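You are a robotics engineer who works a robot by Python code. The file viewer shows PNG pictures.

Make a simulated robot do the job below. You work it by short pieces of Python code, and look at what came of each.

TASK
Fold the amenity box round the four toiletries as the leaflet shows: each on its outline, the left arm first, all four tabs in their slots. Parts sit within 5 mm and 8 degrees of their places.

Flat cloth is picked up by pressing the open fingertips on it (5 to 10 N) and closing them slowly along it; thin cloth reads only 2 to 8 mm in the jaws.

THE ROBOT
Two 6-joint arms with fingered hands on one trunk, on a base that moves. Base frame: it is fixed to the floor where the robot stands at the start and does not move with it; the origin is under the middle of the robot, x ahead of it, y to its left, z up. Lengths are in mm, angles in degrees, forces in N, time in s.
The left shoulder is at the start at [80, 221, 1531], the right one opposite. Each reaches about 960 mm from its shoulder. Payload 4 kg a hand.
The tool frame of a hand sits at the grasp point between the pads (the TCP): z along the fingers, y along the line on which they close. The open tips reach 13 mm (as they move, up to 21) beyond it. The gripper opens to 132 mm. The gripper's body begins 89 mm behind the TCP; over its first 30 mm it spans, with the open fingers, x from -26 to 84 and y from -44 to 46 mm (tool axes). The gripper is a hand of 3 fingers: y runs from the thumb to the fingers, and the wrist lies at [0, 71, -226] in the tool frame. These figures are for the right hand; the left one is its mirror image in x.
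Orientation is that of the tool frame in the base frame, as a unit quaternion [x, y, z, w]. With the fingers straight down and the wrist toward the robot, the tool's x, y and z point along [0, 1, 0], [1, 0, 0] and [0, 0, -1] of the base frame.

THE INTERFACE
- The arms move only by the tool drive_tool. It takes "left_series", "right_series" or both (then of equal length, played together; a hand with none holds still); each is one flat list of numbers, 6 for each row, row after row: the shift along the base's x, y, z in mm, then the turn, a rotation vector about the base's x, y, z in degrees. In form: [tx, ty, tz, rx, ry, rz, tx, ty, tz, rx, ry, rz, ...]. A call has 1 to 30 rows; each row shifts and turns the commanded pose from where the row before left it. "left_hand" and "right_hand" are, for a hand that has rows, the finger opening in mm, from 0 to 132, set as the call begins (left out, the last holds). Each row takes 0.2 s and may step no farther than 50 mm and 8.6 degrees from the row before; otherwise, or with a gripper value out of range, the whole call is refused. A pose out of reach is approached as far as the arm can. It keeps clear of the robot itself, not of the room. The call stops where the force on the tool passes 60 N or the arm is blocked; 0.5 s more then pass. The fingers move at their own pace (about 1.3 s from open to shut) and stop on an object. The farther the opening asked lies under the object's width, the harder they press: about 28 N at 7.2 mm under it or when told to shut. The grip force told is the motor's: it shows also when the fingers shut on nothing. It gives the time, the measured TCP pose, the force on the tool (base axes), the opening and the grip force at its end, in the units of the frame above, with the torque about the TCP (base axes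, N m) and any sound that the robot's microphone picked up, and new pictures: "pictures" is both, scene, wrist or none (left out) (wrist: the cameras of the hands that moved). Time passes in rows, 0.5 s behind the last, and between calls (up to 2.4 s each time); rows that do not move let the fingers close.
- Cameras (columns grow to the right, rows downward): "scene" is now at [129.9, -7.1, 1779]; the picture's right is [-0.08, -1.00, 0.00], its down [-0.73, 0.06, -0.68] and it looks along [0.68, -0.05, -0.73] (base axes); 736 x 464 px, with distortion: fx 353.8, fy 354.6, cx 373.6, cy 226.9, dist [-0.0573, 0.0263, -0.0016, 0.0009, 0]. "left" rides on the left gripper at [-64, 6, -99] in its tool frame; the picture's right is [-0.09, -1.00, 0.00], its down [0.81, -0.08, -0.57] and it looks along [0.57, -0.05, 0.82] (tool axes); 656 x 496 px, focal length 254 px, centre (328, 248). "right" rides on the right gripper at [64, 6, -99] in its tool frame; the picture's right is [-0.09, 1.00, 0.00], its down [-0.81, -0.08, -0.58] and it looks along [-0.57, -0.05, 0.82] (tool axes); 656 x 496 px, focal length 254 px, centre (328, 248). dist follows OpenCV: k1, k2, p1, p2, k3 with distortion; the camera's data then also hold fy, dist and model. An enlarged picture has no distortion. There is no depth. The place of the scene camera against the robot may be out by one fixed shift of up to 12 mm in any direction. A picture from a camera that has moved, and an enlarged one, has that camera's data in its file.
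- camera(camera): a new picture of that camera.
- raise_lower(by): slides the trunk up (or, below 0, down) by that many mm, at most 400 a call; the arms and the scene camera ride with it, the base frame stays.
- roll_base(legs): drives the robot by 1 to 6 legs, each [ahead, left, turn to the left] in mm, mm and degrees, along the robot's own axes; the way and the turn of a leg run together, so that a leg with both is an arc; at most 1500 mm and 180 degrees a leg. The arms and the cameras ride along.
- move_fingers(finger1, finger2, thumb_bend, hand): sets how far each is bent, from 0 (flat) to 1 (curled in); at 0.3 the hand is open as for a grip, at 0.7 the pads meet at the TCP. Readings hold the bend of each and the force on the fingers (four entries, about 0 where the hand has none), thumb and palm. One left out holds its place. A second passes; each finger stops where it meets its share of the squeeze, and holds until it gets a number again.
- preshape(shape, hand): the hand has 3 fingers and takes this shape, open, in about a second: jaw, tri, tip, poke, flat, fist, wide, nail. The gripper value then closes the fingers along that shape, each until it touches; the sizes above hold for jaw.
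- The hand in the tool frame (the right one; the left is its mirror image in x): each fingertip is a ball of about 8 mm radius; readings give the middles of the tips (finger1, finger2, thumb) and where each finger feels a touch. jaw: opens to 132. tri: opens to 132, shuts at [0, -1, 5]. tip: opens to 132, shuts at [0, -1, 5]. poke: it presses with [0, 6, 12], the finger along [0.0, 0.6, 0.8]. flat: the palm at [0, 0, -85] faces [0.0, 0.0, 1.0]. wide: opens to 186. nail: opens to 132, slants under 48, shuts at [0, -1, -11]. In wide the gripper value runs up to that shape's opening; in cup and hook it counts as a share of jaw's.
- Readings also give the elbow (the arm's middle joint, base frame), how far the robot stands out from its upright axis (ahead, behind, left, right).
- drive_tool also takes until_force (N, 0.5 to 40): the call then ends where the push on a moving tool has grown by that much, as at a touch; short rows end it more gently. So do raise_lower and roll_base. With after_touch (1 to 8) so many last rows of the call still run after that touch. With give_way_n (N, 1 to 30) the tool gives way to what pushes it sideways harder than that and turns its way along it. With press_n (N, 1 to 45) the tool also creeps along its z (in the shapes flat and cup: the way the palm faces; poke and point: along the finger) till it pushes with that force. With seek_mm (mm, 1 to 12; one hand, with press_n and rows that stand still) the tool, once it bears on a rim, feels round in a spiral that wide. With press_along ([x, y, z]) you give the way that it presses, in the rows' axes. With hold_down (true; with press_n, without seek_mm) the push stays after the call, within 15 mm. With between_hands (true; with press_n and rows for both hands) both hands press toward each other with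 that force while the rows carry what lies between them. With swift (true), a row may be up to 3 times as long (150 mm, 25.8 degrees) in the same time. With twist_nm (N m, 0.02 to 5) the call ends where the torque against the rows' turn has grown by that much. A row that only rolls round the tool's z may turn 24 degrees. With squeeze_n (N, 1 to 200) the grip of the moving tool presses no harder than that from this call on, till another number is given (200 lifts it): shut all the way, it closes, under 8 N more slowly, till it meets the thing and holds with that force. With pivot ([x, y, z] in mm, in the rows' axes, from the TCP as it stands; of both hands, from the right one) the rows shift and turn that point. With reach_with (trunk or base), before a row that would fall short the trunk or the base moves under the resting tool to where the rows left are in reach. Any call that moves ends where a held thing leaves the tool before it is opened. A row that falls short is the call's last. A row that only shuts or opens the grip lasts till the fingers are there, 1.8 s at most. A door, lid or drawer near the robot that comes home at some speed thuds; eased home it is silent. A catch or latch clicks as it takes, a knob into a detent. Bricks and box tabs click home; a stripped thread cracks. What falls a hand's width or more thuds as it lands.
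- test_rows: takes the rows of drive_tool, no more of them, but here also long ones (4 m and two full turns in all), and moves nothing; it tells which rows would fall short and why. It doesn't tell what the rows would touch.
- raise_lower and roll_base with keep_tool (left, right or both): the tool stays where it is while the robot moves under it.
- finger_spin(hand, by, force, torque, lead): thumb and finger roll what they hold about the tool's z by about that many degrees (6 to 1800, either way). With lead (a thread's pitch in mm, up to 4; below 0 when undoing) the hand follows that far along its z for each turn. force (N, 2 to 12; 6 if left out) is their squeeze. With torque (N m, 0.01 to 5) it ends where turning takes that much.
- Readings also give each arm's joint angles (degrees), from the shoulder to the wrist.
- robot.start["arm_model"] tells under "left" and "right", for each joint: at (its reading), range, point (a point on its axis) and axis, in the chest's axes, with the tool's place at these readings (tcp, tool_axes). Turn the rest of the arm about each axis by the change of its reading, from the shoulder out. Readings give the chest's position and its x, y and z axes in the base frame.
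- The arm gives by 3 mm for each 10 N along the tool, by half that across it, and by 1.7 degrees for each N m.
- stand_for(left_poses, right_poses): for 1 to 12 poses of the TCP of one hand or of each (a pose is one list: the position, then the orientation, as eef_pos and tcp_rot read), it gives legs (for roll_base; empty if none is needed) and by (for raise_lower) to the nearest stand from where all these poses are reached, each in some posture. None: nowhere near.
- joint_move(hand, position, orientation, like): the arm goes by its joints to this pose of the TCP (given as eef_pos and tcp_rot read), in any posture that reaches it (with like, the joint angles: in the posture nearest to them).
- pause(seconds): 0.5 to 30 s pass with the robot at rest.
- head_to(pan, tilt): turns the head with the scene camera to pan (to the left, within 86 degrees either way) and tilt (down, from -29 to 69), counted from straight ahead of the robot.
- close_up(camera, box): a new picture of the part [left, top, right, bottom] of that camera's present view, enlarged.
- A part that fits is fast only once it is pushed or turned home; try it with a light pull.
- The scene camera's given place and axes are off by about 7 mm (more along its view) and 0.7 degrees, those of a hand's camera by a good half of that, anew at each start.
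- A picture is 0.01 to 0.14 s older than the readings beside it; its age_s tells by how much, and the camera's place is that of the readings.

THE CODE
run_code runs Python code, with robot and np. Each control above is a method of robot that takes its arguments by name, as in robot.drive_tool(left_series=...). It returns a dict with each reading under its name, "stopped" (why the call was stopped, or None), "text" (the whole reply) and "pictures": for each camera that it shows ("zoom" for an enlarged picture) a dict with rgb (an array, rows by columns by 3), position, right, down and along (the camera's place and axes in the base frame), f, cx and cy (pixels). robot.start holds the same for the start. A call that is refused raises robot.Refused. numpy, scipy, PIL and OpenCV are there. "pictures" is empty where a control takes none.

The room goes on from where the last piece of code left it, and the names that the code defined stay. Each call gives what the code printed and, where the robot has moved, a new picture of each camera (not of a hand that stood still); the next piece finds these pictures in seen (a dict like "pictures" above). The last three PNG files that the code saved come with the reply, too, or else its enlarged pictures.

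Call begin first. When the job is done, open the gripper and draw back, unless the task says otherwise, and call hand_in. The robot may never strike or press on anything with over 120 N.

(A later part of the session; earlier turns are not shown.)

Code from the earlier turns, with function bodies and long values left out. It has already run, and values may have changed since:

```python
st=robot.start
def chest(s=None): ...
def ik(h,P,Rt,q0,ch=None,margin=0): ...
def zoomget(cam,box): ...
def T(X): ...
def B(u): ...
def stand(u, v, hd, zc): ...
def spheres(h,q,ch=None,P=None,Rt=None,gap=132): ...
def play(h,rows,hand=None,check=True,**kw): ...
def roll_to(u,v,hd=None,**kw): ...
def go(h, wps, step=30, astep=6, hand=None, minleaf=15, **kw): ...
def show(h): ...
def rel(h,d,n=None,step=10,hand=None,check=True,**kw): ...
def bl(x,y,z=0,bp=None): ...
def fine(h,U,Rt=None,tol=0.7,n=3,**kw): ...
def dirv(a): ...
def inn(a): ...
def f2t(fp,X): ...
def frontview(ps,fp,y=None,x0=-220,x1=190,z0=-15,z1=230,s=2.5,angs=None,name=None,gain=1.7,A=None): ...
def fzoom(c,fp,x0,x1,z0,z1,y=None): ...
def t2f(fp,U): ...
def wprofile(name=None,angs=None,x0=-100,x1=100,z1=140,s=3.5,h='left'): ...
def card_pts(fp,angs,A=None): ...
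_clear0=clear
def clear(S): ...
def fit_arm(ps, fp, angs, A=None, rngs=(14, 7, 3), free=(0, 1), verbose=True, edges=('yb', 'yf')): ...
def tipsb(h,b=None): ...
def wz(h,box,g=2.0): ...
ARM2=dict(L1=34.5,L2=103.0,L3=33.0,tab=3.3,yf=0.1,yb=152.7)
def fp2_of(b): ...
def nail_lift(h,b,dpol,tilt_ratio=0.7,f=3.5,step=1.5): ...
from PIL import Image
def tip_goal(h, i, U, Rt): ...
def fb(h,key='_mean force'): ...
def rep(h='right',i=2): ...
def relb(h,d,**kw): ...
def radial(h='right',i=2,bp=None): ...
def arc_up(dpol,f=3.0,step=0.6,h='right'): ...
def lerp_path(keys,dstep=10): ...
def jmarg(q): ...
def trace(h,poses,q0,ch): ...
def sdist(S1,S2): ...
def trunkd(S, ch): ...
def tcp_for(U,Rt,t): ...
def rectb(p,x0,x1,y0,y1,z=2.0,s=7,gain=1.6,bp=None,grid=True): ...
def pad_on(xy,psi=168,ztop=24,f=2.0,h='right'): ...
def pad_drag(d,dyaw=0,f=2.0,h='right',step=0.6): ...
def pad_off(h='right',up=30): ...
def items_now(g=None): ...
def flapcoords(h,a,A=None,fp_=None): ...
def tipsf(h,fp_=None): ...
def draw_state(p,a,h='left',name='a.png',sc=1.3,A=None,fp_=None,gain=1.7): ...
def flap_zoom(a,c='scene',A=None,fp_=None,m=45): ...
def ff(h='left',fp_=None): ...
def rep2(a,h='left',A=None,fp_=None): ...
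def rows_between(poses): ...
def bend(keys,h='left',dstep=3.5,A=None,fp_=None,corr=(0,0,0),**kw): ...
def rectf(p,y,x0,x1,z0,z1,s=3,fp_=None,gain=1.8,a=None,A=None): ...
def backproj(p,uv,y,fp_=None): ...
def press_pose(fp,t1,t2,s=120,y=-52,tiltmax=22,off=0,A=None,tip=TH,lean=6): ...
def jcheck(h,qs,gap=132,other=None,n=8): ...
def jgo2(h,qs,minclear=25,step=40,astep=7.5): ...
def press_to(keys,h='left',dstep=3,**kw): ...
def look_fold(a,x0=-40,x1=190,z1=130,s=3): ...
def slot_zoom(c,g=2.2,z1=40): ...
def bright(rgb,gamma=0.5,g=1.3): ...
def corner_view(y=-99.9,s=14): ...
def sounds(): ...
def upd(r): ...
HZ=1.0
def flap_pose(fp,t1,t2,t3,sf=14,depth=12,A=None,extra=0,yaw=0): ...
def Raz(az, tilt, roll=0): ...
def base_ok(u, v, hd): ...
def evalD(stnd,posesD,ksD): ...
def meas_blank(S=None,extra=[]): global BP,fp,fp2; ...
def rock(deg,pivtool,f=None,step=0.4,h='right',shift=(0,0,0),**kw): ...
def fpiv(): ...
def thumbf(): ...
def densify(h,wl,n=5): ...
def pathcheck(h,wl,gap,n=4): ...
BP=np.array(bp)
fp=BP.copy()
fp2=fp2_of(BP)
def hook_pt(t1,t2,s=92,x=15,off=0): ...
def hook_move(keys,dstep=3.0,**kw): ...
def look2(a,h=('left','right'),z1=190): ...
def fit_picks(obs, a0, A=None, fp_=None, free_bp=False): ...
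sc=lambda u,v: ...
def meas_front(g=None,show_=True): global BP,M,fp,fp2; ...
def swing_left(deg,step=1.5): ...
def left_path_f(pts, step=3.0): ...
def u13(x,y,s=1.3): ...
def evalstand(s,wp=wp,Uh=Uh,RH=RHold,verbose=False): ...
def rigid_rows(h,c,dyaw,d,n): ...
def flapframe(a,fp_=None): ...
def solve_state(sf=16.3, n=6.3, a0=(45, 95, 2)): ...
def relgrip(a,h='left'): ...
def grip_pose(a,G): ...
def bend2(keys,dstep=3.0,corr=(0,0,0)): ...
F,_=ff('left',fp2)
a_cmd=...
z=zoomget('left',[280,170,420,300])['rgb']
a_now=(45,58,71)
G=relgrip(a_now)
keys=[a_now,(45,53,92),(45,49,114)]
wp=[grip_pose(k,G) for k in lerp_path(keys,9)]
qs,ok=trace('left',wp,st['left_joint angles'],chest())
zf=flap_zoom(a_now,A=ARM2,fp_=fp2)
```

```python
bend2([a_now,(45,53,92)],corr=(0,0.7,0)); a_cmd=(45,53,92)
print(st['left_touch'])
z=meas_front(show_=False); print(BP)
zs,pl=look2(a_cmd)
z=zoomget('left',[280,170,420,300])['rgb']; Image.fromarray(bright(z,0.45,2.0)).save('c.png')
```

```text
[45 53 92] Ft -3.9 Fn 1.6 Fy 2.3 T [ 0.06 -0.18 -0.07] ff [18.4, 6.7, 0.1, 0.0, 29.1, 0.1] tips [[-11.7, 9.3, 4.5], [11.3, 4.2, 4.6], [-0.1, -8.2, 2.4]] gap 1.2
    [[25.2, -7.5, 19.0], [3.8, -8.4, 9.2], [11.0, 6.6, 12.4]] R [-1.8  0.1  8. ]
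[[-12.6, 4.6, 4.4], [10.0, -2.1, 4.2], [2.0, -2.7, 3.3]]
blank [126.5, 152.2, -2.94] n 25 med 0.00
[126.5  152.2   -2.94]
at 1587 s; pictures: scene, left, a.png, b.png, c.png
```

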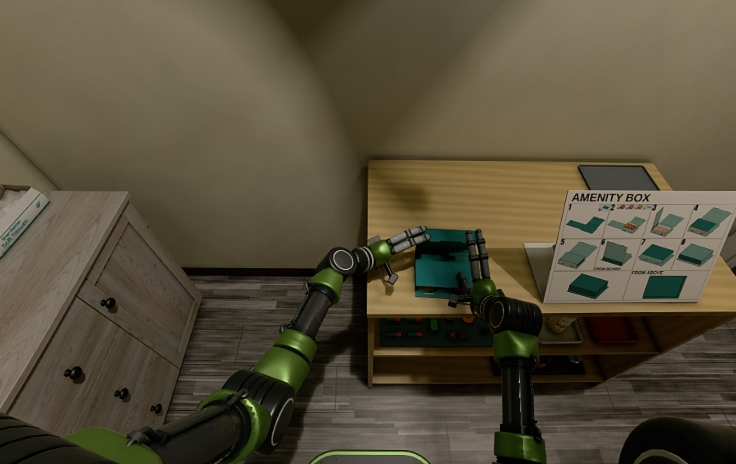

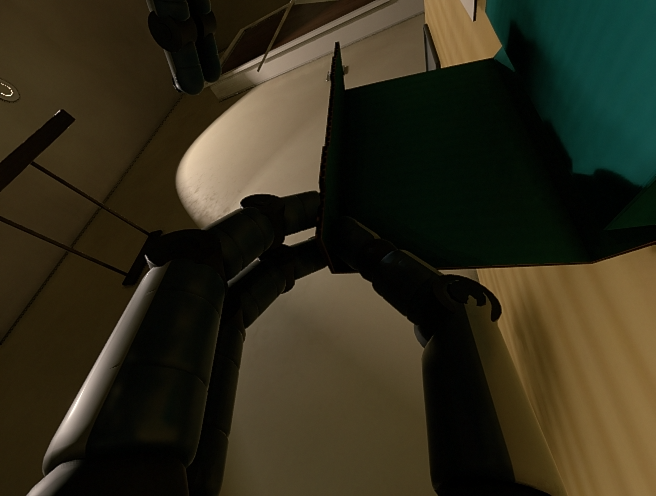

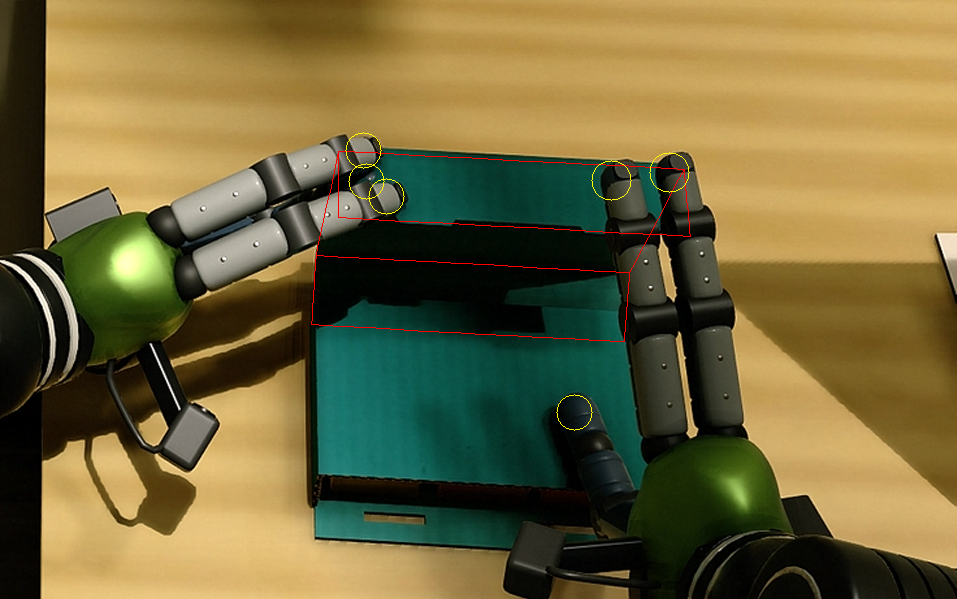

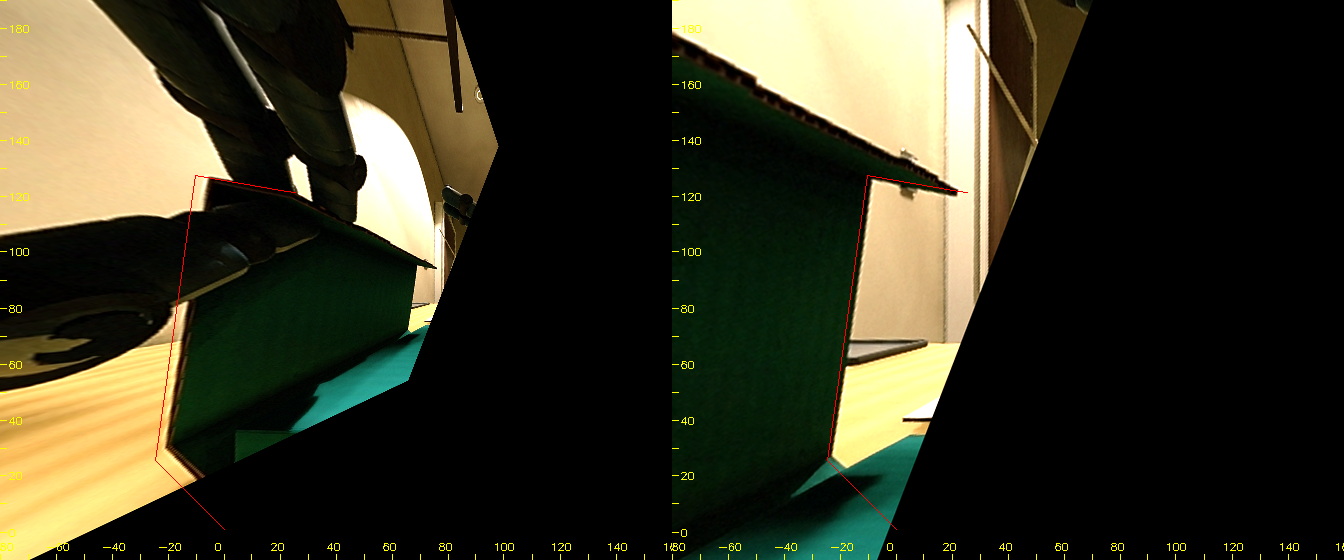

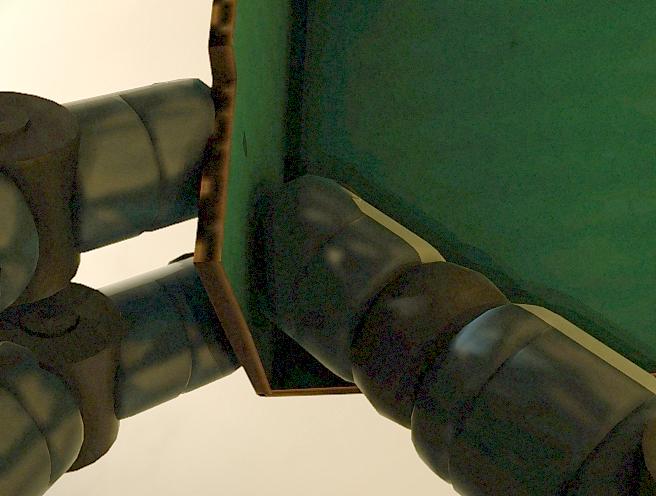

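```python
bend2([a_cmd,(45,51,103)],corr=(0,0.6,-1.0)); a_cmd=(45,51,103); print(st['left_touch'])
F,Tq=ff('left',fp2)
if np.linalg.norm(F)<6.5 and np.linalg.norm(Tq)<0.33:
    bend2([a_cmd,(45,49,113)],corr=(0,0,-0.5)); a_cmd=(45,49,113); print(st['left_touch'])
z=meas_front(show_=False); print(BP)
zs,pl=look2(a_cmd)
z=zoomget('left',[280,170,420,300])['rgb']; Image.fromarray(bright(z,0.45,2.0)).save('c.png')
```

```text
[ 45  51 103] Ft -3.8 Fn 1.8 Fy 0.9 T [ 0.07 -0.22 -0.09] ff [18.8, 7.1, 0.1, 0.1, 30.1, 0.0] tips [[-11.7, 9.3, 4.5], [11.3, 4.2, 4.6], [-0.1, -8.2, 2.4]] gap 1.2
    [[25.2, -5.3, 19.9], [3.8, -6.3, 10.2], [11.0, 8.8, 13.3]] R [0.2 1.1 8.3]
[[-13.5, 3.5, 4.2], [9.7, -1.2, 3.0], [0.9, -1.8, 4.2]]
[ 45  49 113] Ft -3.2 Fn 4.6 Fy 2.8 T [ 0.12 -0.46 -0.17] ff [21.3, 6.4, 0.0, 0.0, 52.1, 0.1] tips [[-11.7, 9.3, 4.5], [11.3, 4.2, 4.6], [-0.5, -7.2, 2.8]] gap 1.2
    [[25.9, -4.5, 21.0], [4.5, -5.2, 11.2], [12.4, 8.9, 14.9]] R [-1.8  2.8  8.2]
[[-12.1, 4.2, 3.8], [9.9, -0.9, 4.0], [2.1, -5.4, 4.3]]
blank [130.28, 162.67, -6.29] n 26 med 0.00
[130.28 162.67  -6.29]
at 1591 s; pictures: scene, left, a.png, b.png, c.png
```

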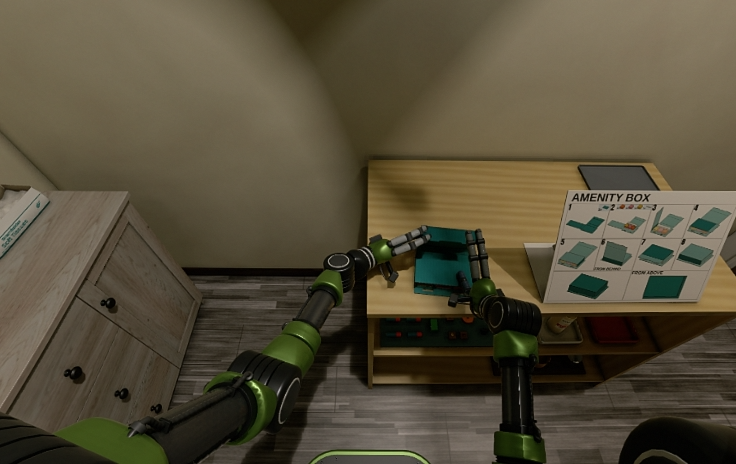

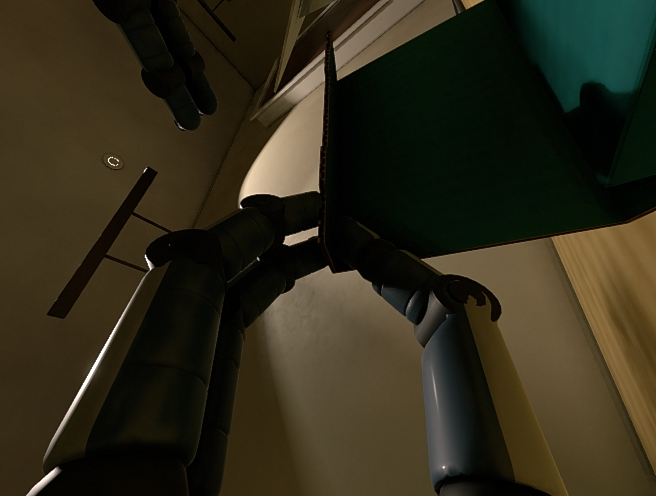

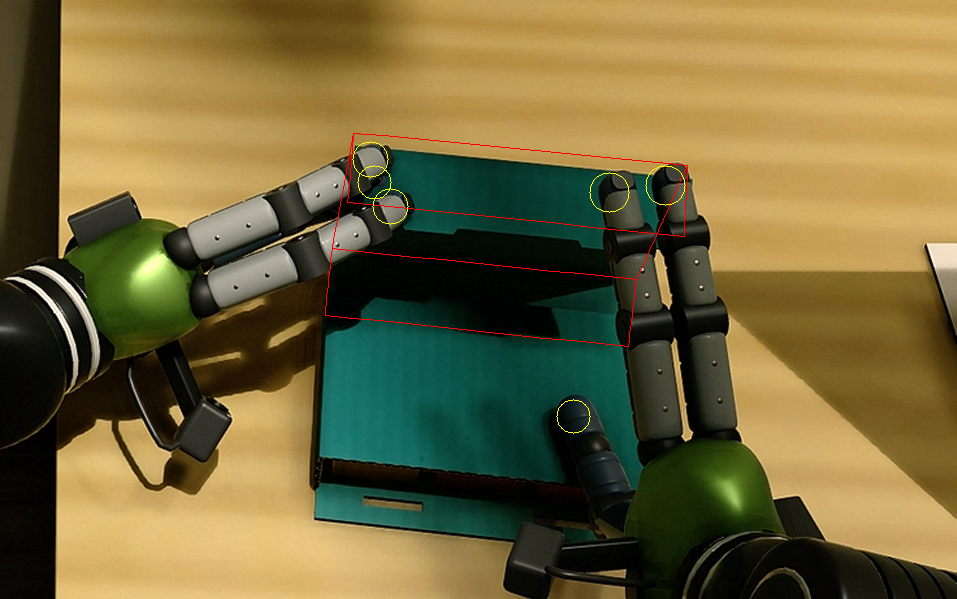

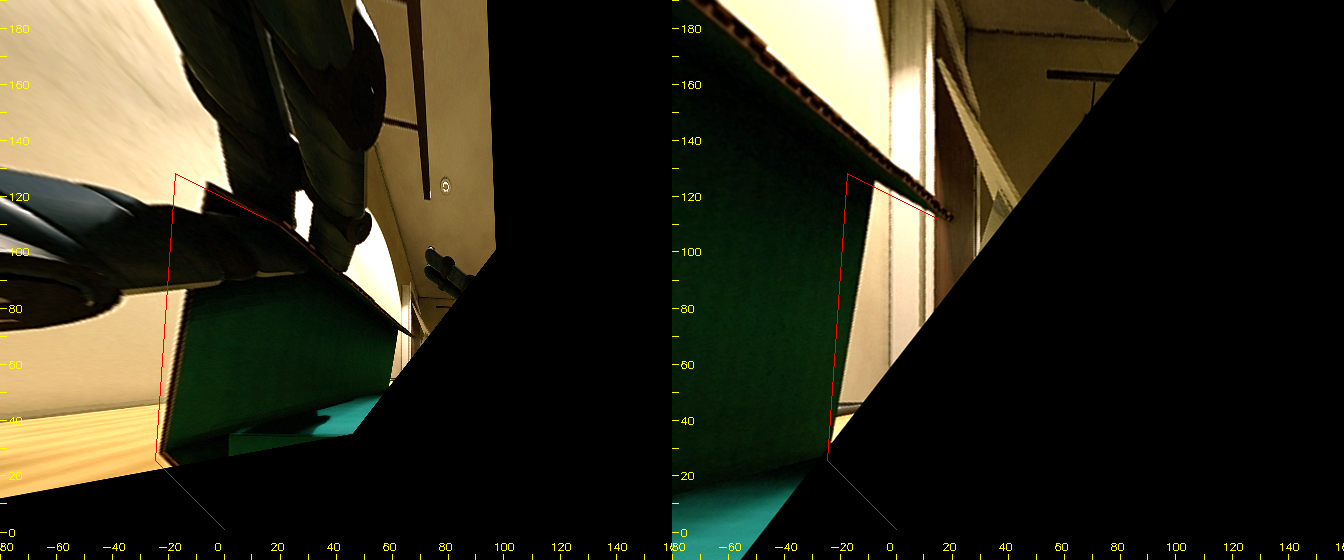

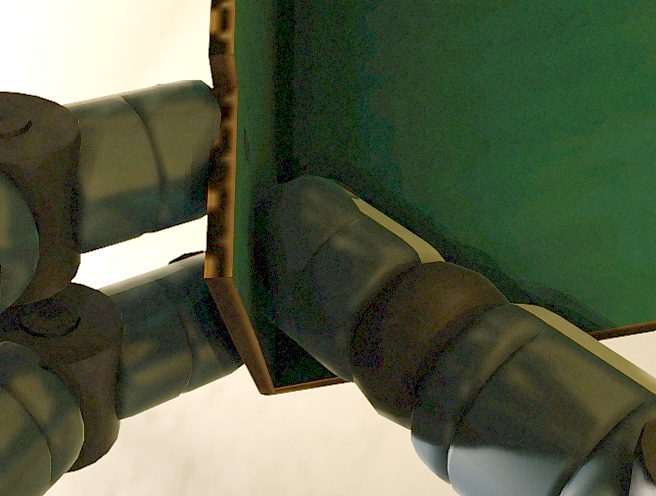

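```python
a_now=(45,55,106); G=relgrip(a_now)
bend2([a_now,(45,56,94)]); 
bend2([(45,56,94),(45,60,80)]); a_cmd=(45,60,80)
z=meas_front(show_=False); print(BP)
zs,pl=look2(a_cmd)
```

```text
[45 56 94] Ft -4.1 Fn 1.4 Fy 1.5 T [ 0.05 -0.11 -0.02] ff [17.0, 8.1, 0.1, 0.0, 28.6, 0.0] tips [[-12.4, 8.3, 3.6], [11.8, 5.2, 4.4], [-0.1, -7.4, 3.3]] gap 1.4
    [[24.5, -3.8, 17.8], [2.9, -7.8, 7.1], [9.4, 7.7, 11.4]] R [-2.3  0.8  9.5]
[45 60 80] Ft -3.6 Fn 1.1 Fy 0.9 T [ 0.06 -0.12 -0.02] ff [15.7, 8.4, 0.1, 0.1, 27.6, 0.0] tips [[-11.4, 7.2, 3.9], [11.8, 5.2, 4.4], [-0.1, -7.4, 3.3]] gap 1.4
    [[22.5, -3.0, 16.9], [2.4, -7.7, 6.3], [8.9, 7.8, 10.6]] R [-2.4  0.3  9. ]
blank [127.56, 157.85, -4.53] n 25 med 0.00
[127.56 157.85  -4.53]
at 1595 s; pictures: scene, left, a.png, b.png
```

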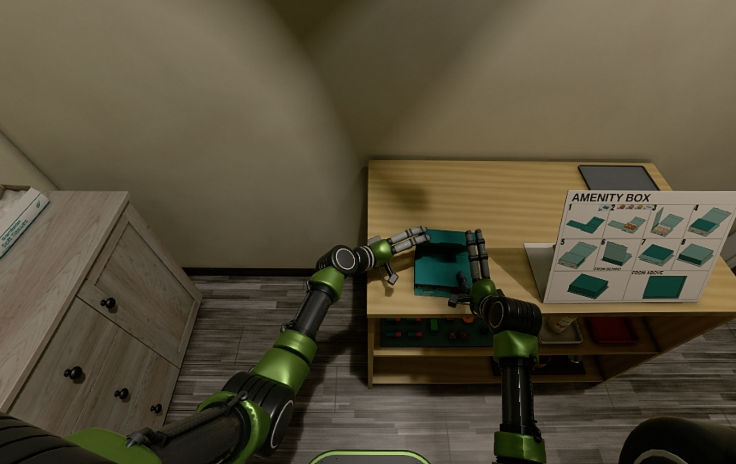

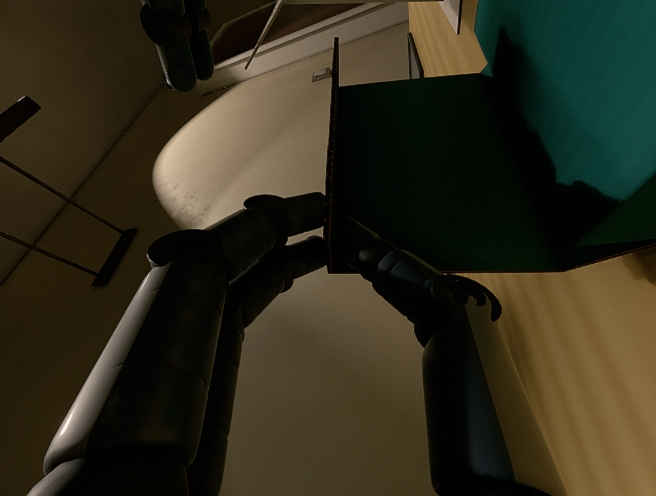

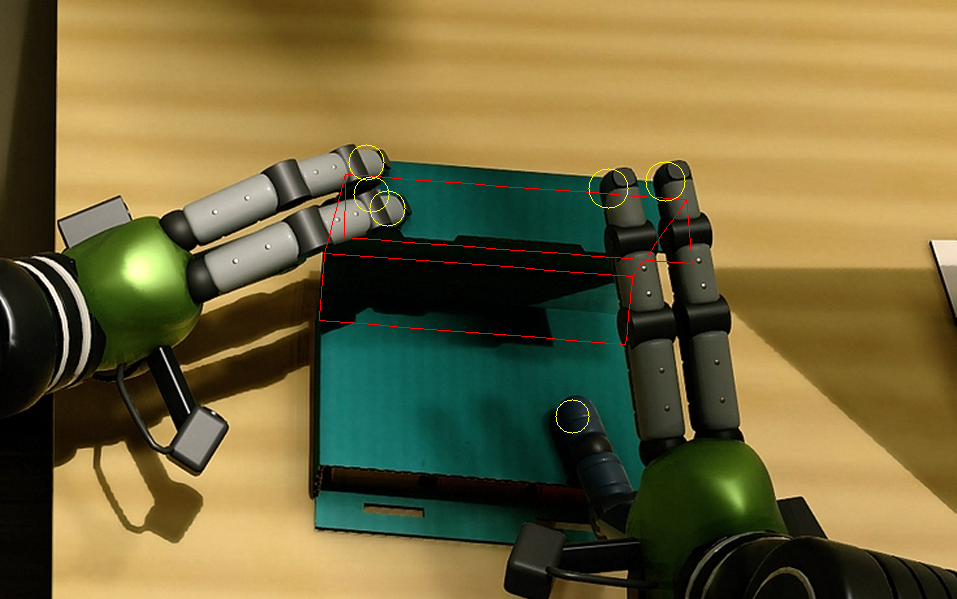

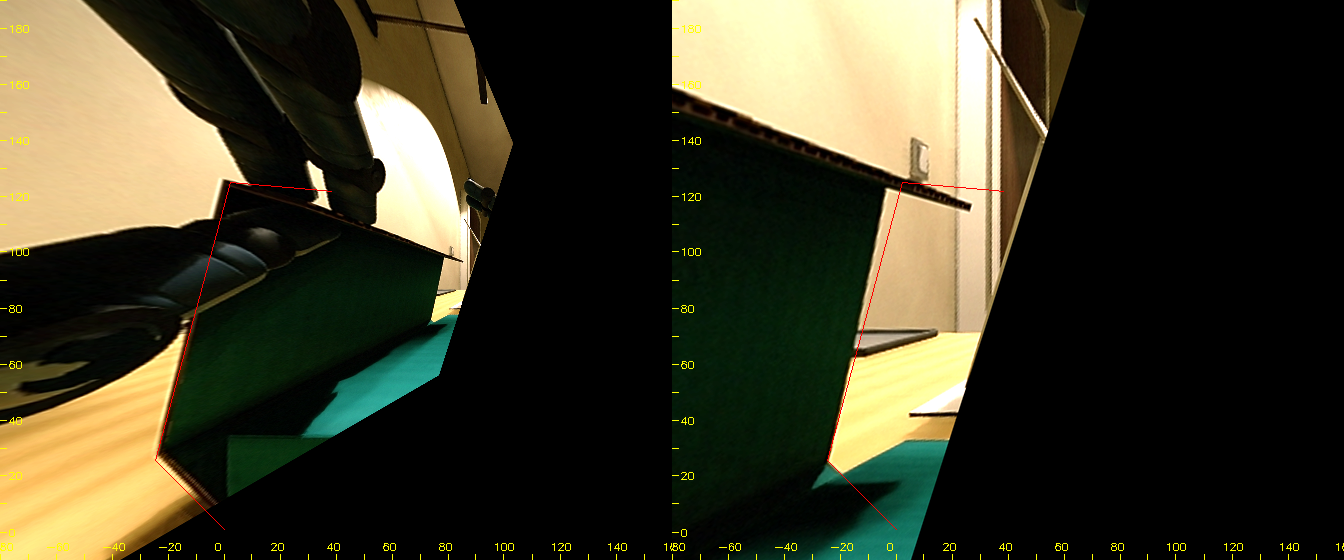

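```python
a_now=(44,58,92); G=relgrip(a_now)
bend2([a_now,(42,65,88)]); a_cmd=(42,65,88)
upd(robot.drive_tool(left_series=[0]*6*4,left_hand=10))
upd(robot.drive_tool(left_series=[0]*6*3,left_hand=20))
upd(robot.pause(seconds=0.5)); rep2(a_cmd,'left',ARM2,fp2)
relb('left',(-6,-2,0),step=2); upd(robot.pause(seconds=0.5)); rep2(a_cmd,'left',ARM2,fp2)
relb('left',(-40,-6,0),step=6); upd(robot.pause(seconds=0.5)); rep2(a_cmd,'left',ARM2,fp2)
z=meas_front(show_=False); print(BP)
zs,pl=look2(a_cmd)
```

```text
[42 65 88] Ft -2.0 Fn 0.4 Fy -1.2 T [ 0.07 -0.08 -0.02] ff [15.9, 9.6, 0.0, 0.0, 27.9, 0.0] tips [[-11.9, 6.7, 3.1], [11.8, 5.2, 4.4], [-0.1, -7.4, 3.3]] gap 1.5
    [[23.5, -6.5, 20.6], [1.8, -8.5, 11.0], [10.8, 5.7, 15.2]] R [-1.   0.4  8.9]
[42 65 88] Ft 0.1 Fn -0.0 Fy 0.1 T [ 0.05  0.   -0.03] ff [0.0, 0.1, 0.0, 0.1, 0.0, 0.0] tips [[-11.4, 17.9, 5.6], [12.3, 17.8, 4.8], [0.0, -19.5, 4.3]] gap 19.4
[42 65 88] Ft 0.3 Fn 0.8 Fy 0.1 T [-0.02 -0.02 -0.03] ff [0.0, 0.0, 0.1, 0.1, 0.0, 0.0] tips [[-11.4, 17.9, 5.6], [12.3, 17.8, 4.8], [0.0, -19.5, 4.3]] gap 19.4
[42 65 88] Ft 0.2 Fn 0.4 Fy 0.3 T [-0.01  0.03  0.01] ff [0.0, 0.1, 0.0, 0.0, 0.0, 0.1] tips [[-11.4, 17.9, 5.6], [12.3, 17.8, 4.8], [0.0, -19.5, 4.3]] gap 19.4
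blank [128.85, 158.98, -5.17] n 25 med 0.00
[128.85 158.98  -5.17]
at 1605 s; pictures: scene, left, a.png, b.png
```

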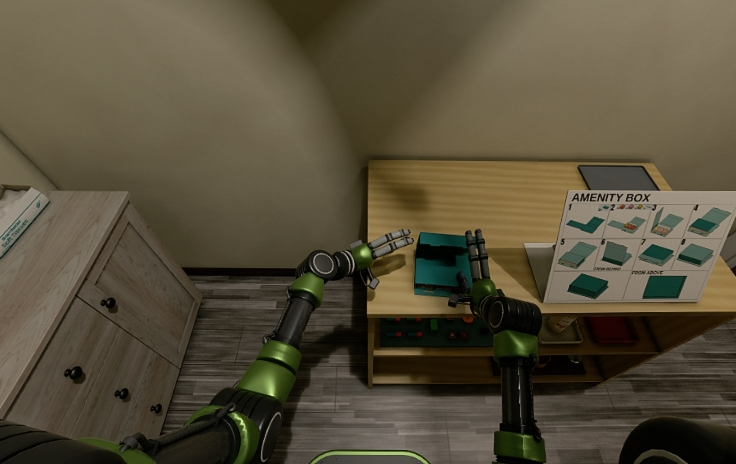

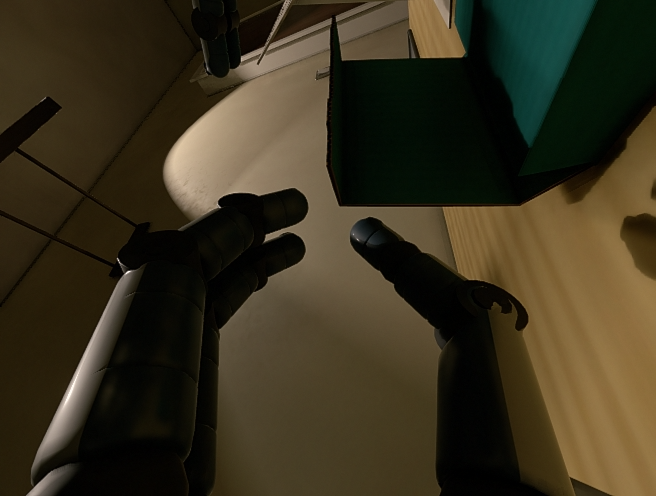

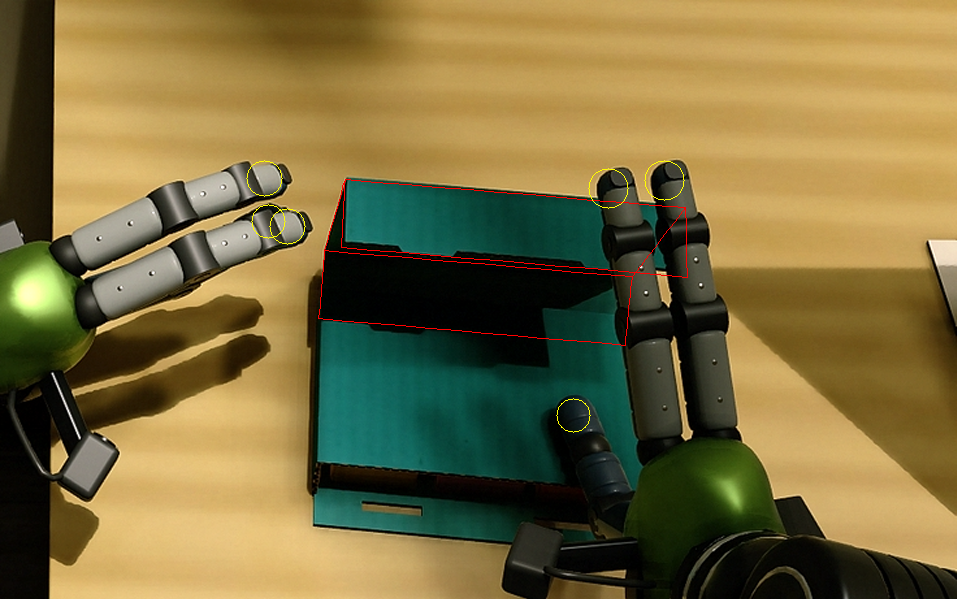

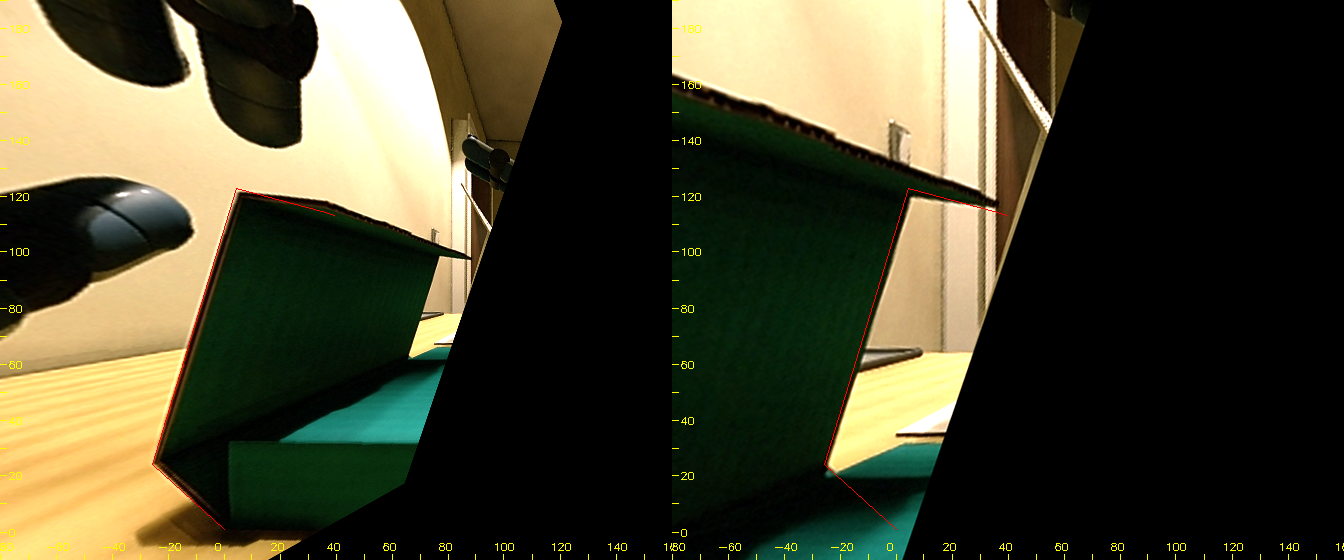

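```python
AR=(42,66,81)
CARD=np.vstack([card_pts(fp,(90,90,90)),card_pts(fp2,AR,ARM2)])
thL=np.array([0.9,-61.3,3.9])
def wall_pt(t1,s=27,x=16,off=0):
    return f2t(fp2,np.array([0,x,HZ])+s*dirv(t1)-(1+8.5+off)*inn(t1))
for az in (90,95,100,105):
  for tilt in (70,77):
    RW=Raz(az,tilt); U=tcp_for(wall_pt(42),RW,thL)
    q,e=ik('left',B(U),RW,[0,20,0,80,50,-90,-70]); S=spheres('left',q,gap=104)
    U2=tcp_for(wall_pt(96),RW,thL); q2,e2=ik('left',B(U2),RW,q)
    print(az,tilt,np.round(q),round(e,1),round(jmarg(q)),round(jmarg(q2)),clear(S))
show('left')
```

```text
90 70 [-18.  54.   0.  12.  33. -60. -87.] 6.1 10 0 {'leaf': 267, 'wall': 342, 'table': 6, 'card': -4}
90 77 [-16.  52.   0.  12.  41. -59. -94.] 10.9 10 0 {'leaf': 283, 'wall': 347, 'table': 4, 'card': -1}
95 70 [-18.  54.   0.  12.  33. -62. -91.] 16.2 10 0 {'leaf': 269, 'wall': 338, 'table': 10, 'card': -1}
95 77 [-16.  52.   0.  12.  41. -61. -97.] 22.1 10 10 {'leaf': 285, 'wall': 342, 'table': 9, 'card': 3}
100 70 [-17.  54.   0.  12.  32. -64. -94.] 26.4 10 10 {'leaf': 271, 'wall': 335, 'table': 14, 'card': 1}
100 77 [ -16.   53.    0.   12.   39.  -64. -100.] 33.4 10 10 {'leaf': 287, 'wall': 338, 'table': 14, 'card': 2}
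105 70 [-17.  55.   0.  12.  31. -65. -98.] 36.6 10 10 {'leaf': 274, 'wall': 332, 'table': 19, 'card': 3}
105 77 [ -15.   54.    0.   12.   38.  -66. -102.] 44.8 10 10 {'leaf': 288, 'wall': 334, 'table': 19, 'card': 4}
left U [ 90.47 134.65 941.2 ] z [0.922, 0.348, 0.17] y [-0.015, -0.406, 0.914] F [ 0.54 -0.29 -0.9 ] gap 19.4 grip 0.1 stop None q [-12.0, 12.0, 0.0, 72.0, 57.0, -44.0, -94.0]
at 1605 s; pictures: none, as the robot has not moved
```

```python
thR=np.array([-0.9,-61.3,3.9])
for s in [(0,-400,0,1400),(50,-400,0,1400),(100,-400,0,1400),(50,-400,0,1370),(-30,-400,0,1380)]:
    ch=stand(*s)
    for az in (95,102):
        RW=Raz(az,75); U=tcp_for(wall_pt(42),RW,thL)
        q,e=ik('left',B(U),RW,[0,20,0,80,50,-90,-70],ch); S=spheres('left',q,ch,gap=104)
        U2=tcp_for(wall_pt(96),RW,thL); q2,e2=ik('left',B(U2),RW,q,ch)
        RH=Raz(-12,77); Ur=tcp_for(bl(26,-62,42),RH,thR); qr,er=ik('right',B(Ur),RH,st['right_joint angles'],ch); SR=spheres('right',qr,ch,gap=132)
        print(s,az,np.round(q),round(e,1),round(jmarg(q)),round(jmarg(q2)),'R',np.round(qr),round(er,1),round(jmarg(qr)),'arm',round(sdist(spheres('left',q2,ch,gap=132),SR)[0]))
```

```text
(0, -400, 0, 1400) 95 [-19.  29.   0.  55.  35. -77. -82.] 0.0 38 34 R [ -8. -24.   0. 120.   3. -60.  -5.] 0.0 27 arm 29
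(0, -400, 0, 1400) 102 [-19.  34.   0.  46.  36. -78. -90.] 0.0 37 32 R [ -8. -24.   0. 120.   3. -60.  -5.] 0.0 27 arm 29
(50, -400, 0, 1400) 95 [-14.  26.   0.  60.  35. -81. -85.] 0.0 34 30 R [-20. -22.   0. 119.  -5. -60.   9.] 0.0 28 arm 29
(50, -400, 0, 1400) 102 [-14.  31.   0.  52.  35. -83. -92.] 0.0 32 27 R [-20. -22.   0. 119.  -5. -60.   9.] 0.0 28 arm 29
(100, -400, 0, 1400) 95 [ -9.  24.   0.  63.  35. -85. -88.] 0.0 30 26 R [-30. -18.   0. 116. -12. -63.  20.] 0.0 31 arm 29
(100, -400, 0, 1400) 102 [ -9.  29.   0.  55.  35. -87. -96.] 0.0 28 23 R [-30. -18.   0. 116. -12. -63.  20.] 0.0 31 arm 29
(50, -400, 0, 1370) 95 [-14.  25.   0.  66.  35. -86. -81.] 0.0 29 25 R [-20. -22.   0. 124.  -5. -66.   8.] 0.0 23 arm 29
(50, -400, 0, 1370) 102 [-14.  30.   0.  59.  35. -88. -89.] 0.0 27 23 R [-20. -22.   0. 124.  -5. -66.   8.] 0.0 23 arm 29
(-30, -400, 0, 1380) 95 [-22.  31.   0.  56.  34. -77. -78.] 0.0 38 33 R [ -0. -24.   0. 123.   8. -64. -13.] 0.0 24 arm 29
(-30, -400, 0, 1380) 102 [-22.  36.   0.  47.  35. -79. -86.] 0.0 36 31 R [ -0. -24.   0. 123.   8. -64. -13.] 0.0 24 arm 29
at 1605 s; pictures: none, as the robot has not moved
```

```python
rel('left',(-50,0,25),step=12)
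rel('right',(0,0,6),step=1.5,check=False); rel('right',(0,0,12),step=4)
upd(robot.pause(seconds=0.5)); rep('right')
RHold=Raz(-14,77)
Ur=tcp_for(bl(38,-66,56),RHold,thR)
go('right',[(Ur,RHold)],step=12); rep('right')
roll_to(20,-400,keep_tool='right')
rep('right'); show('left'); show('right')
z=meas_front(); print(BP)
```

```text
tip [117.6, -71.4, 45.4] F [0.25, -0.19, -0.06] ff [0.0, 0.1, 0.1, 0.0, 0.0, 0.1] touch None tiptool [-0.7, -61.6, 3.9]
Traceback (most recent call last):
  File "code230", line 6, in <module>
    go('right',[(Ur,RHold)],step=12); rep('right')
                                      ~~~^^^^^^^^^
  File "code111", line 5, in rep
    print('tip',np.round(tipsb(h)[i],1).tolist(),'F',np.round(fb(h),2).tolist(),'ff',st[h+'_finger forces'],'touch',st.get(h+'_touch'),'tiptool',st[h+'_fingertips'][i])
                                                              ~~^^^
  File "code111", line 3, in fb
    return Fm(BP).T@TM.T@np.array(st[h+key])
                                  ~~^^^^^^^
KeyError: 'right_mean force'
at 1610 s; pictures: scene, right, left
```

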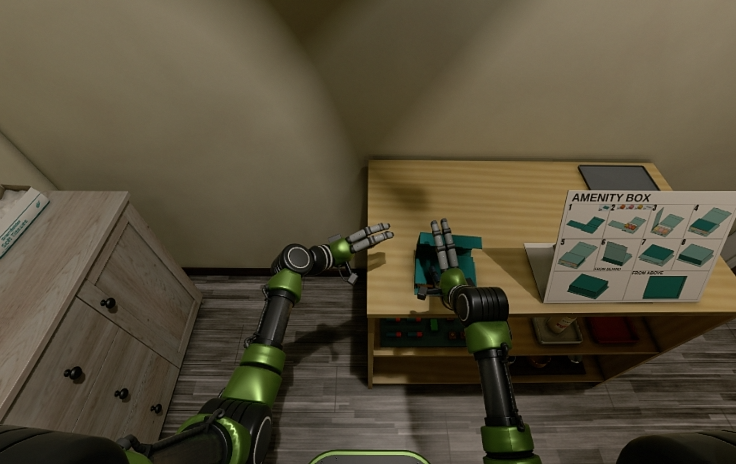

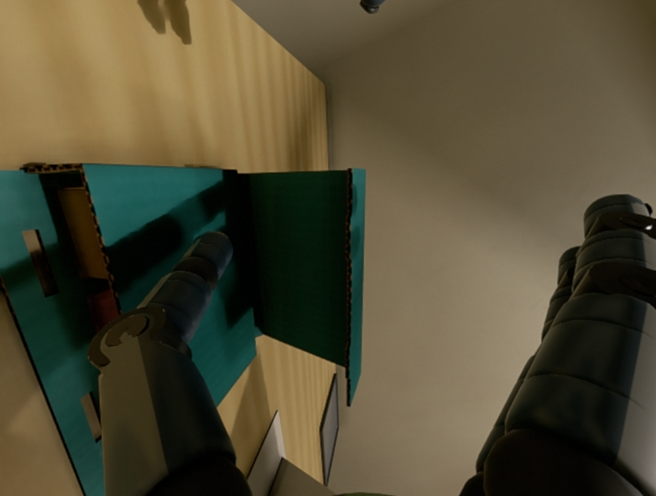

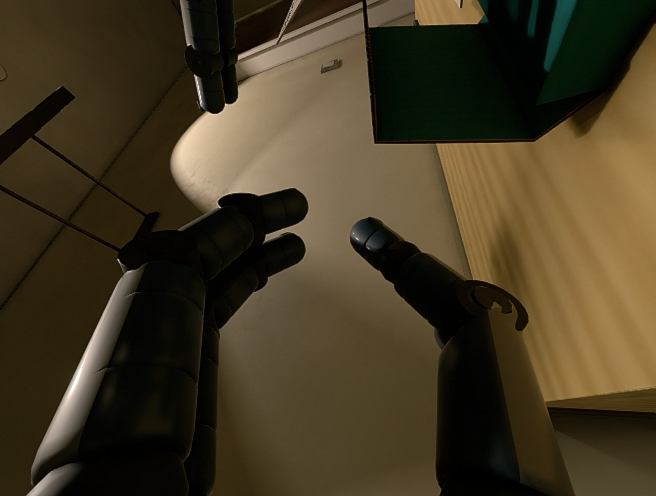

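```python
print(np.round(tipsb('right'),1))
roll_to(20,-400,keep_tool='right')
upd(robot.pause(seconds=0.5)); rep('right'); show('left'); show('right')
z=meas_front(); print(BP)
```

```text
[[ 19.3 -52.8 221.2]
 [ 41.9 -45.1 221.8]
 [ 38.9 -66.5  56.7]]
roll None [  19.6 -399.2   -0.2]
tip [39.5, -69.1, 55.4] F [0.41, 0.18, -0.21] ff [0.1, 0.0, 0.1, 0.0, 0.0, 0.1] touch None tiptool [-0.7, -61.6, 3.9]
left U [ 56.14 223.14 964.  ] z [0.924, 0.342, 0.171] y [-0.018, -0.406, 0.914] F [0.44 0.42 0.5 ] gap 19.4 grip 0.1 stop None q [-6.0, 9.0, 0.0, 79.0, 56.0, -52.0, -94.0]
right U [158.76  95.86 936.6 ] z [-0.238, 0.946, -0.219] y [-0.056, 0.212, 0.976] F [-0.79 -0.53  0.4 ] gap 150.8 grip 0.0 stop None q [-8.0, -25.0, 0.0, 122.0, 4.0, -61.0, -7.0]
blank [130.46, 158.83, -5.2] n 29 med 0.13
[130.46 158.83  -5.2 ]
at 1614 s; pictures: scene, left, c.png
```

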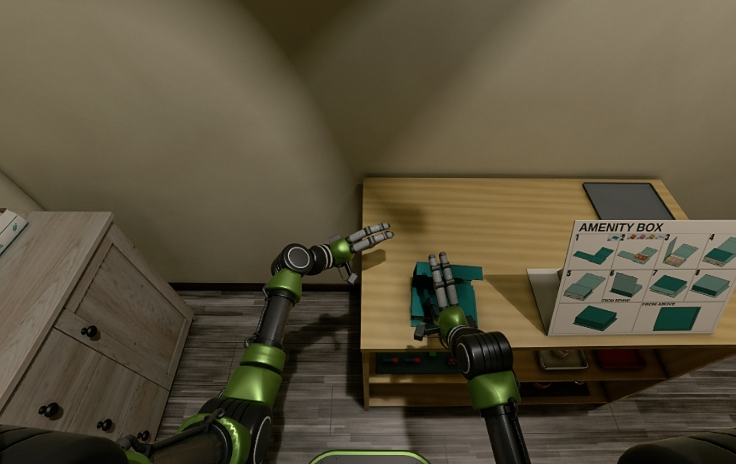

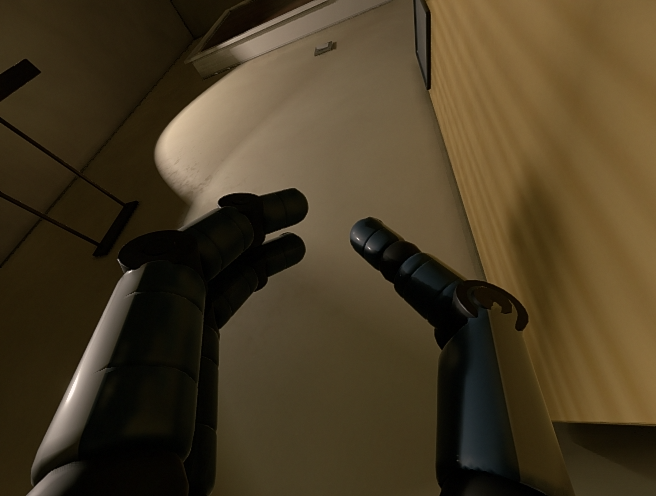

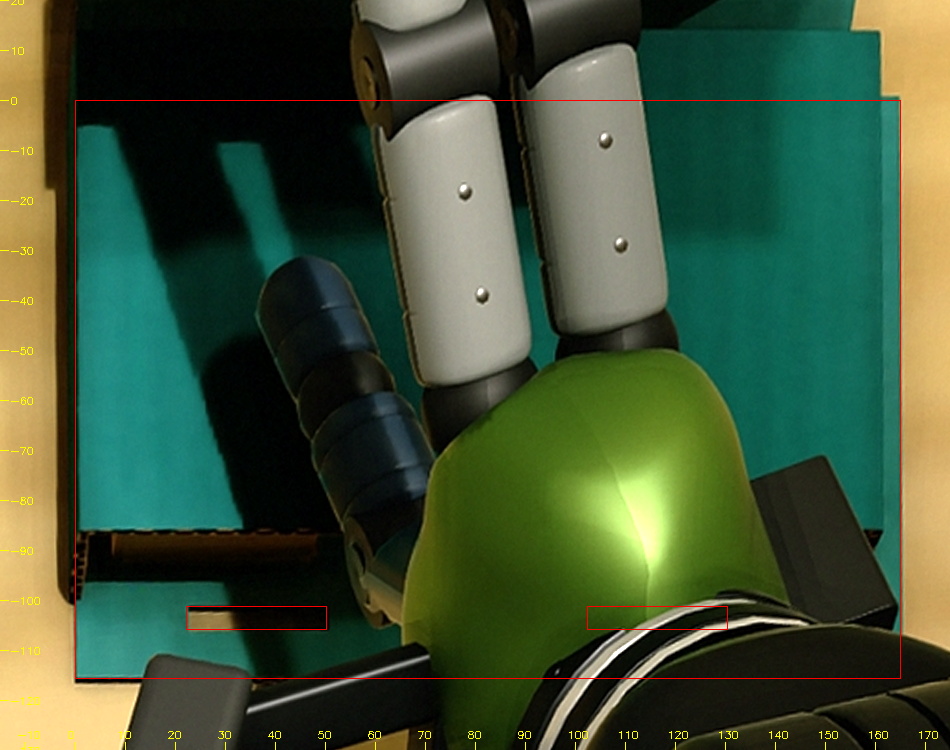

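```python
relb('right',(-4,5,-8),step=3)
rel('right',(0,0,-9),step=1.0,until_force=2,check=False)
upd(robot.pause(seconds=0.5)); rep('right')
play('right',[np.zeros(6)]*10,press_n=13,press_along=[0,0,-1],hold_down=True,check=False)
upd(robot.pause(seconds=0.7)); rep('right')
CARD=np.vstack([card_pts(fp,(90,90,90)),card_pts(fp2,AR,ARM2)])
RW=Raz(100,75)
U1=tcp_for(f2t(fp2,(-62,-40,75)),RW,thL); U2=tcp_for(f2t(fp2,(-52,16,36)),RW,thL)
pathcheck('left',[(U1,RW),(U2,RW)],104,n=4)
```

```text
STOP stopped in row 9 (right hand): the force on the tool changed by as much as was asked; the commanded pose now lies on the row's line, as far along as the tool got
tip [32.1, -63.6, 42.6] F [-0.48, 0.04, 0.96] ff [0.1, 0.0, 0.1, 0.1, 0.7, 0.0] touch [None, None, [0.3, -69.0, 6.2]] tiptool [0.4, -60.7, 4.0]
tip [31.6, -63.0, 43.1] F [1.12, -4.73, 11.38] ff [0.1, 0.0, 0.0, 0.0, 11.2, 0.0] touch [None, None, [0.6, -60.1, 7.1]] tiptool [-0.2, -51.6, 4.7]
[ 68. 222. 963.] [ -6.  15.   0.  76.  49. -63. -90.] m 52 {'leaf': 382, 'wall': 324, 'table': 62, 'card': 93} arm 121 tr 293
[ 82. 222. 960.] [ -7.  21.   0.  72.  44. -74. -88.] m 41 {'leaf': 366, 'wall': 324, 'table': 62, 'card': 84} arm 116 tr 314
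[ 95. 222. 958.] [ -9.  28.   0.  65.  39. -82. -88.] m 33 {'leaf': 348, 'wall': 300, 'table': 62, 'card': 76} arm 113 tr 338
[108. 221. 955.] [-11.  36.   0.  53.  35. -89. -90.] m 26 {'leaf': 330, 'wall': 262, 'table': 63, 'card': 69} arm 111 tr 366
[122. 217. 946.] [-12.  36.   0.  51.  35. -87. -89.] m 28 {'leaf': 316, 'wall': 266, 'table': 53, 'card': 55} arm 101 tr 362
[135. 214. 936.] [-13.  36.   0.  49.  35. -84. -89.] m 31 {'leaf': 302, 'wall': 270, 'table': 44, 'card': 41} arm 93 tr 359
[149. 210. 926.] [-15.  37.   0.  47.  35. -82. -89.] m 33 {'leaf': 288, 'wall': 273, 'table': 34, 'card': 28} arm 86 tr 357
[163. 206. 916.] [-16.  37.   0.  44.  35. -79. -89.] m 36 {'leaf': 274, 'wall': 277, 'table': 24, 'card': 16} arm 81 tr 355
True (5, 'every row is in reach')
at 1620 s; pictures: scene, right
```

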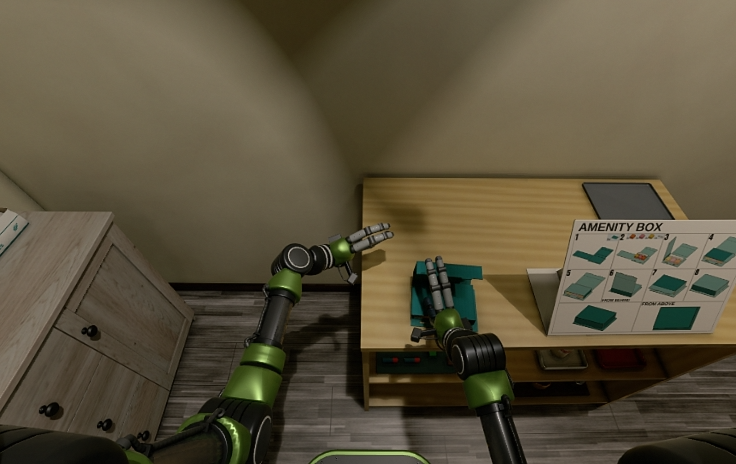

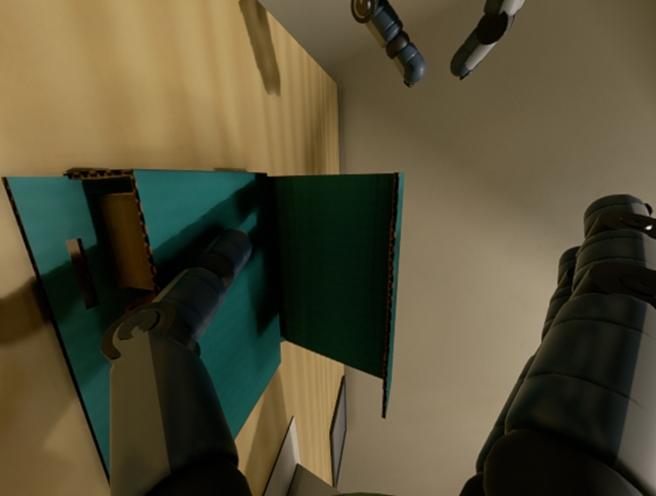

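```python
go('left',[(U1,RW)],step=25,hand=104)
go('left',[(U2,RW)],step=15)
thL=np.array(st['left_fingertips'][2]); print(thL)
U3=tcp_for(f2t(fp2,(-42,17,16)),RW,thL)
go('left',[(U3,RW)],step=6); fine('left',U3,RW)
upd(robot.pause(seconds=0.5)); print(np.round(tipsf('left',fp2),1),ff('left',fp2))
zs,pl=look2(AR)
Image.fromarray(draw_state(pl,AR,h=['left'],name=None,A=ARM2,fp_=fp2,sc=1.5)).save('c.png')
```

```text
[ -0.1 -60.4   3.7]
[[-27.4  49.2 131.6]
 [-50.3  50.1 131.6]
 [-41.4  17.3  15.9]] (array([-0.02,  0.07, -0.23]), array([-0.07, -0.  , -0.02]))
at 1627 s; pictures: scene, left, a.png, b.png, c.png
```

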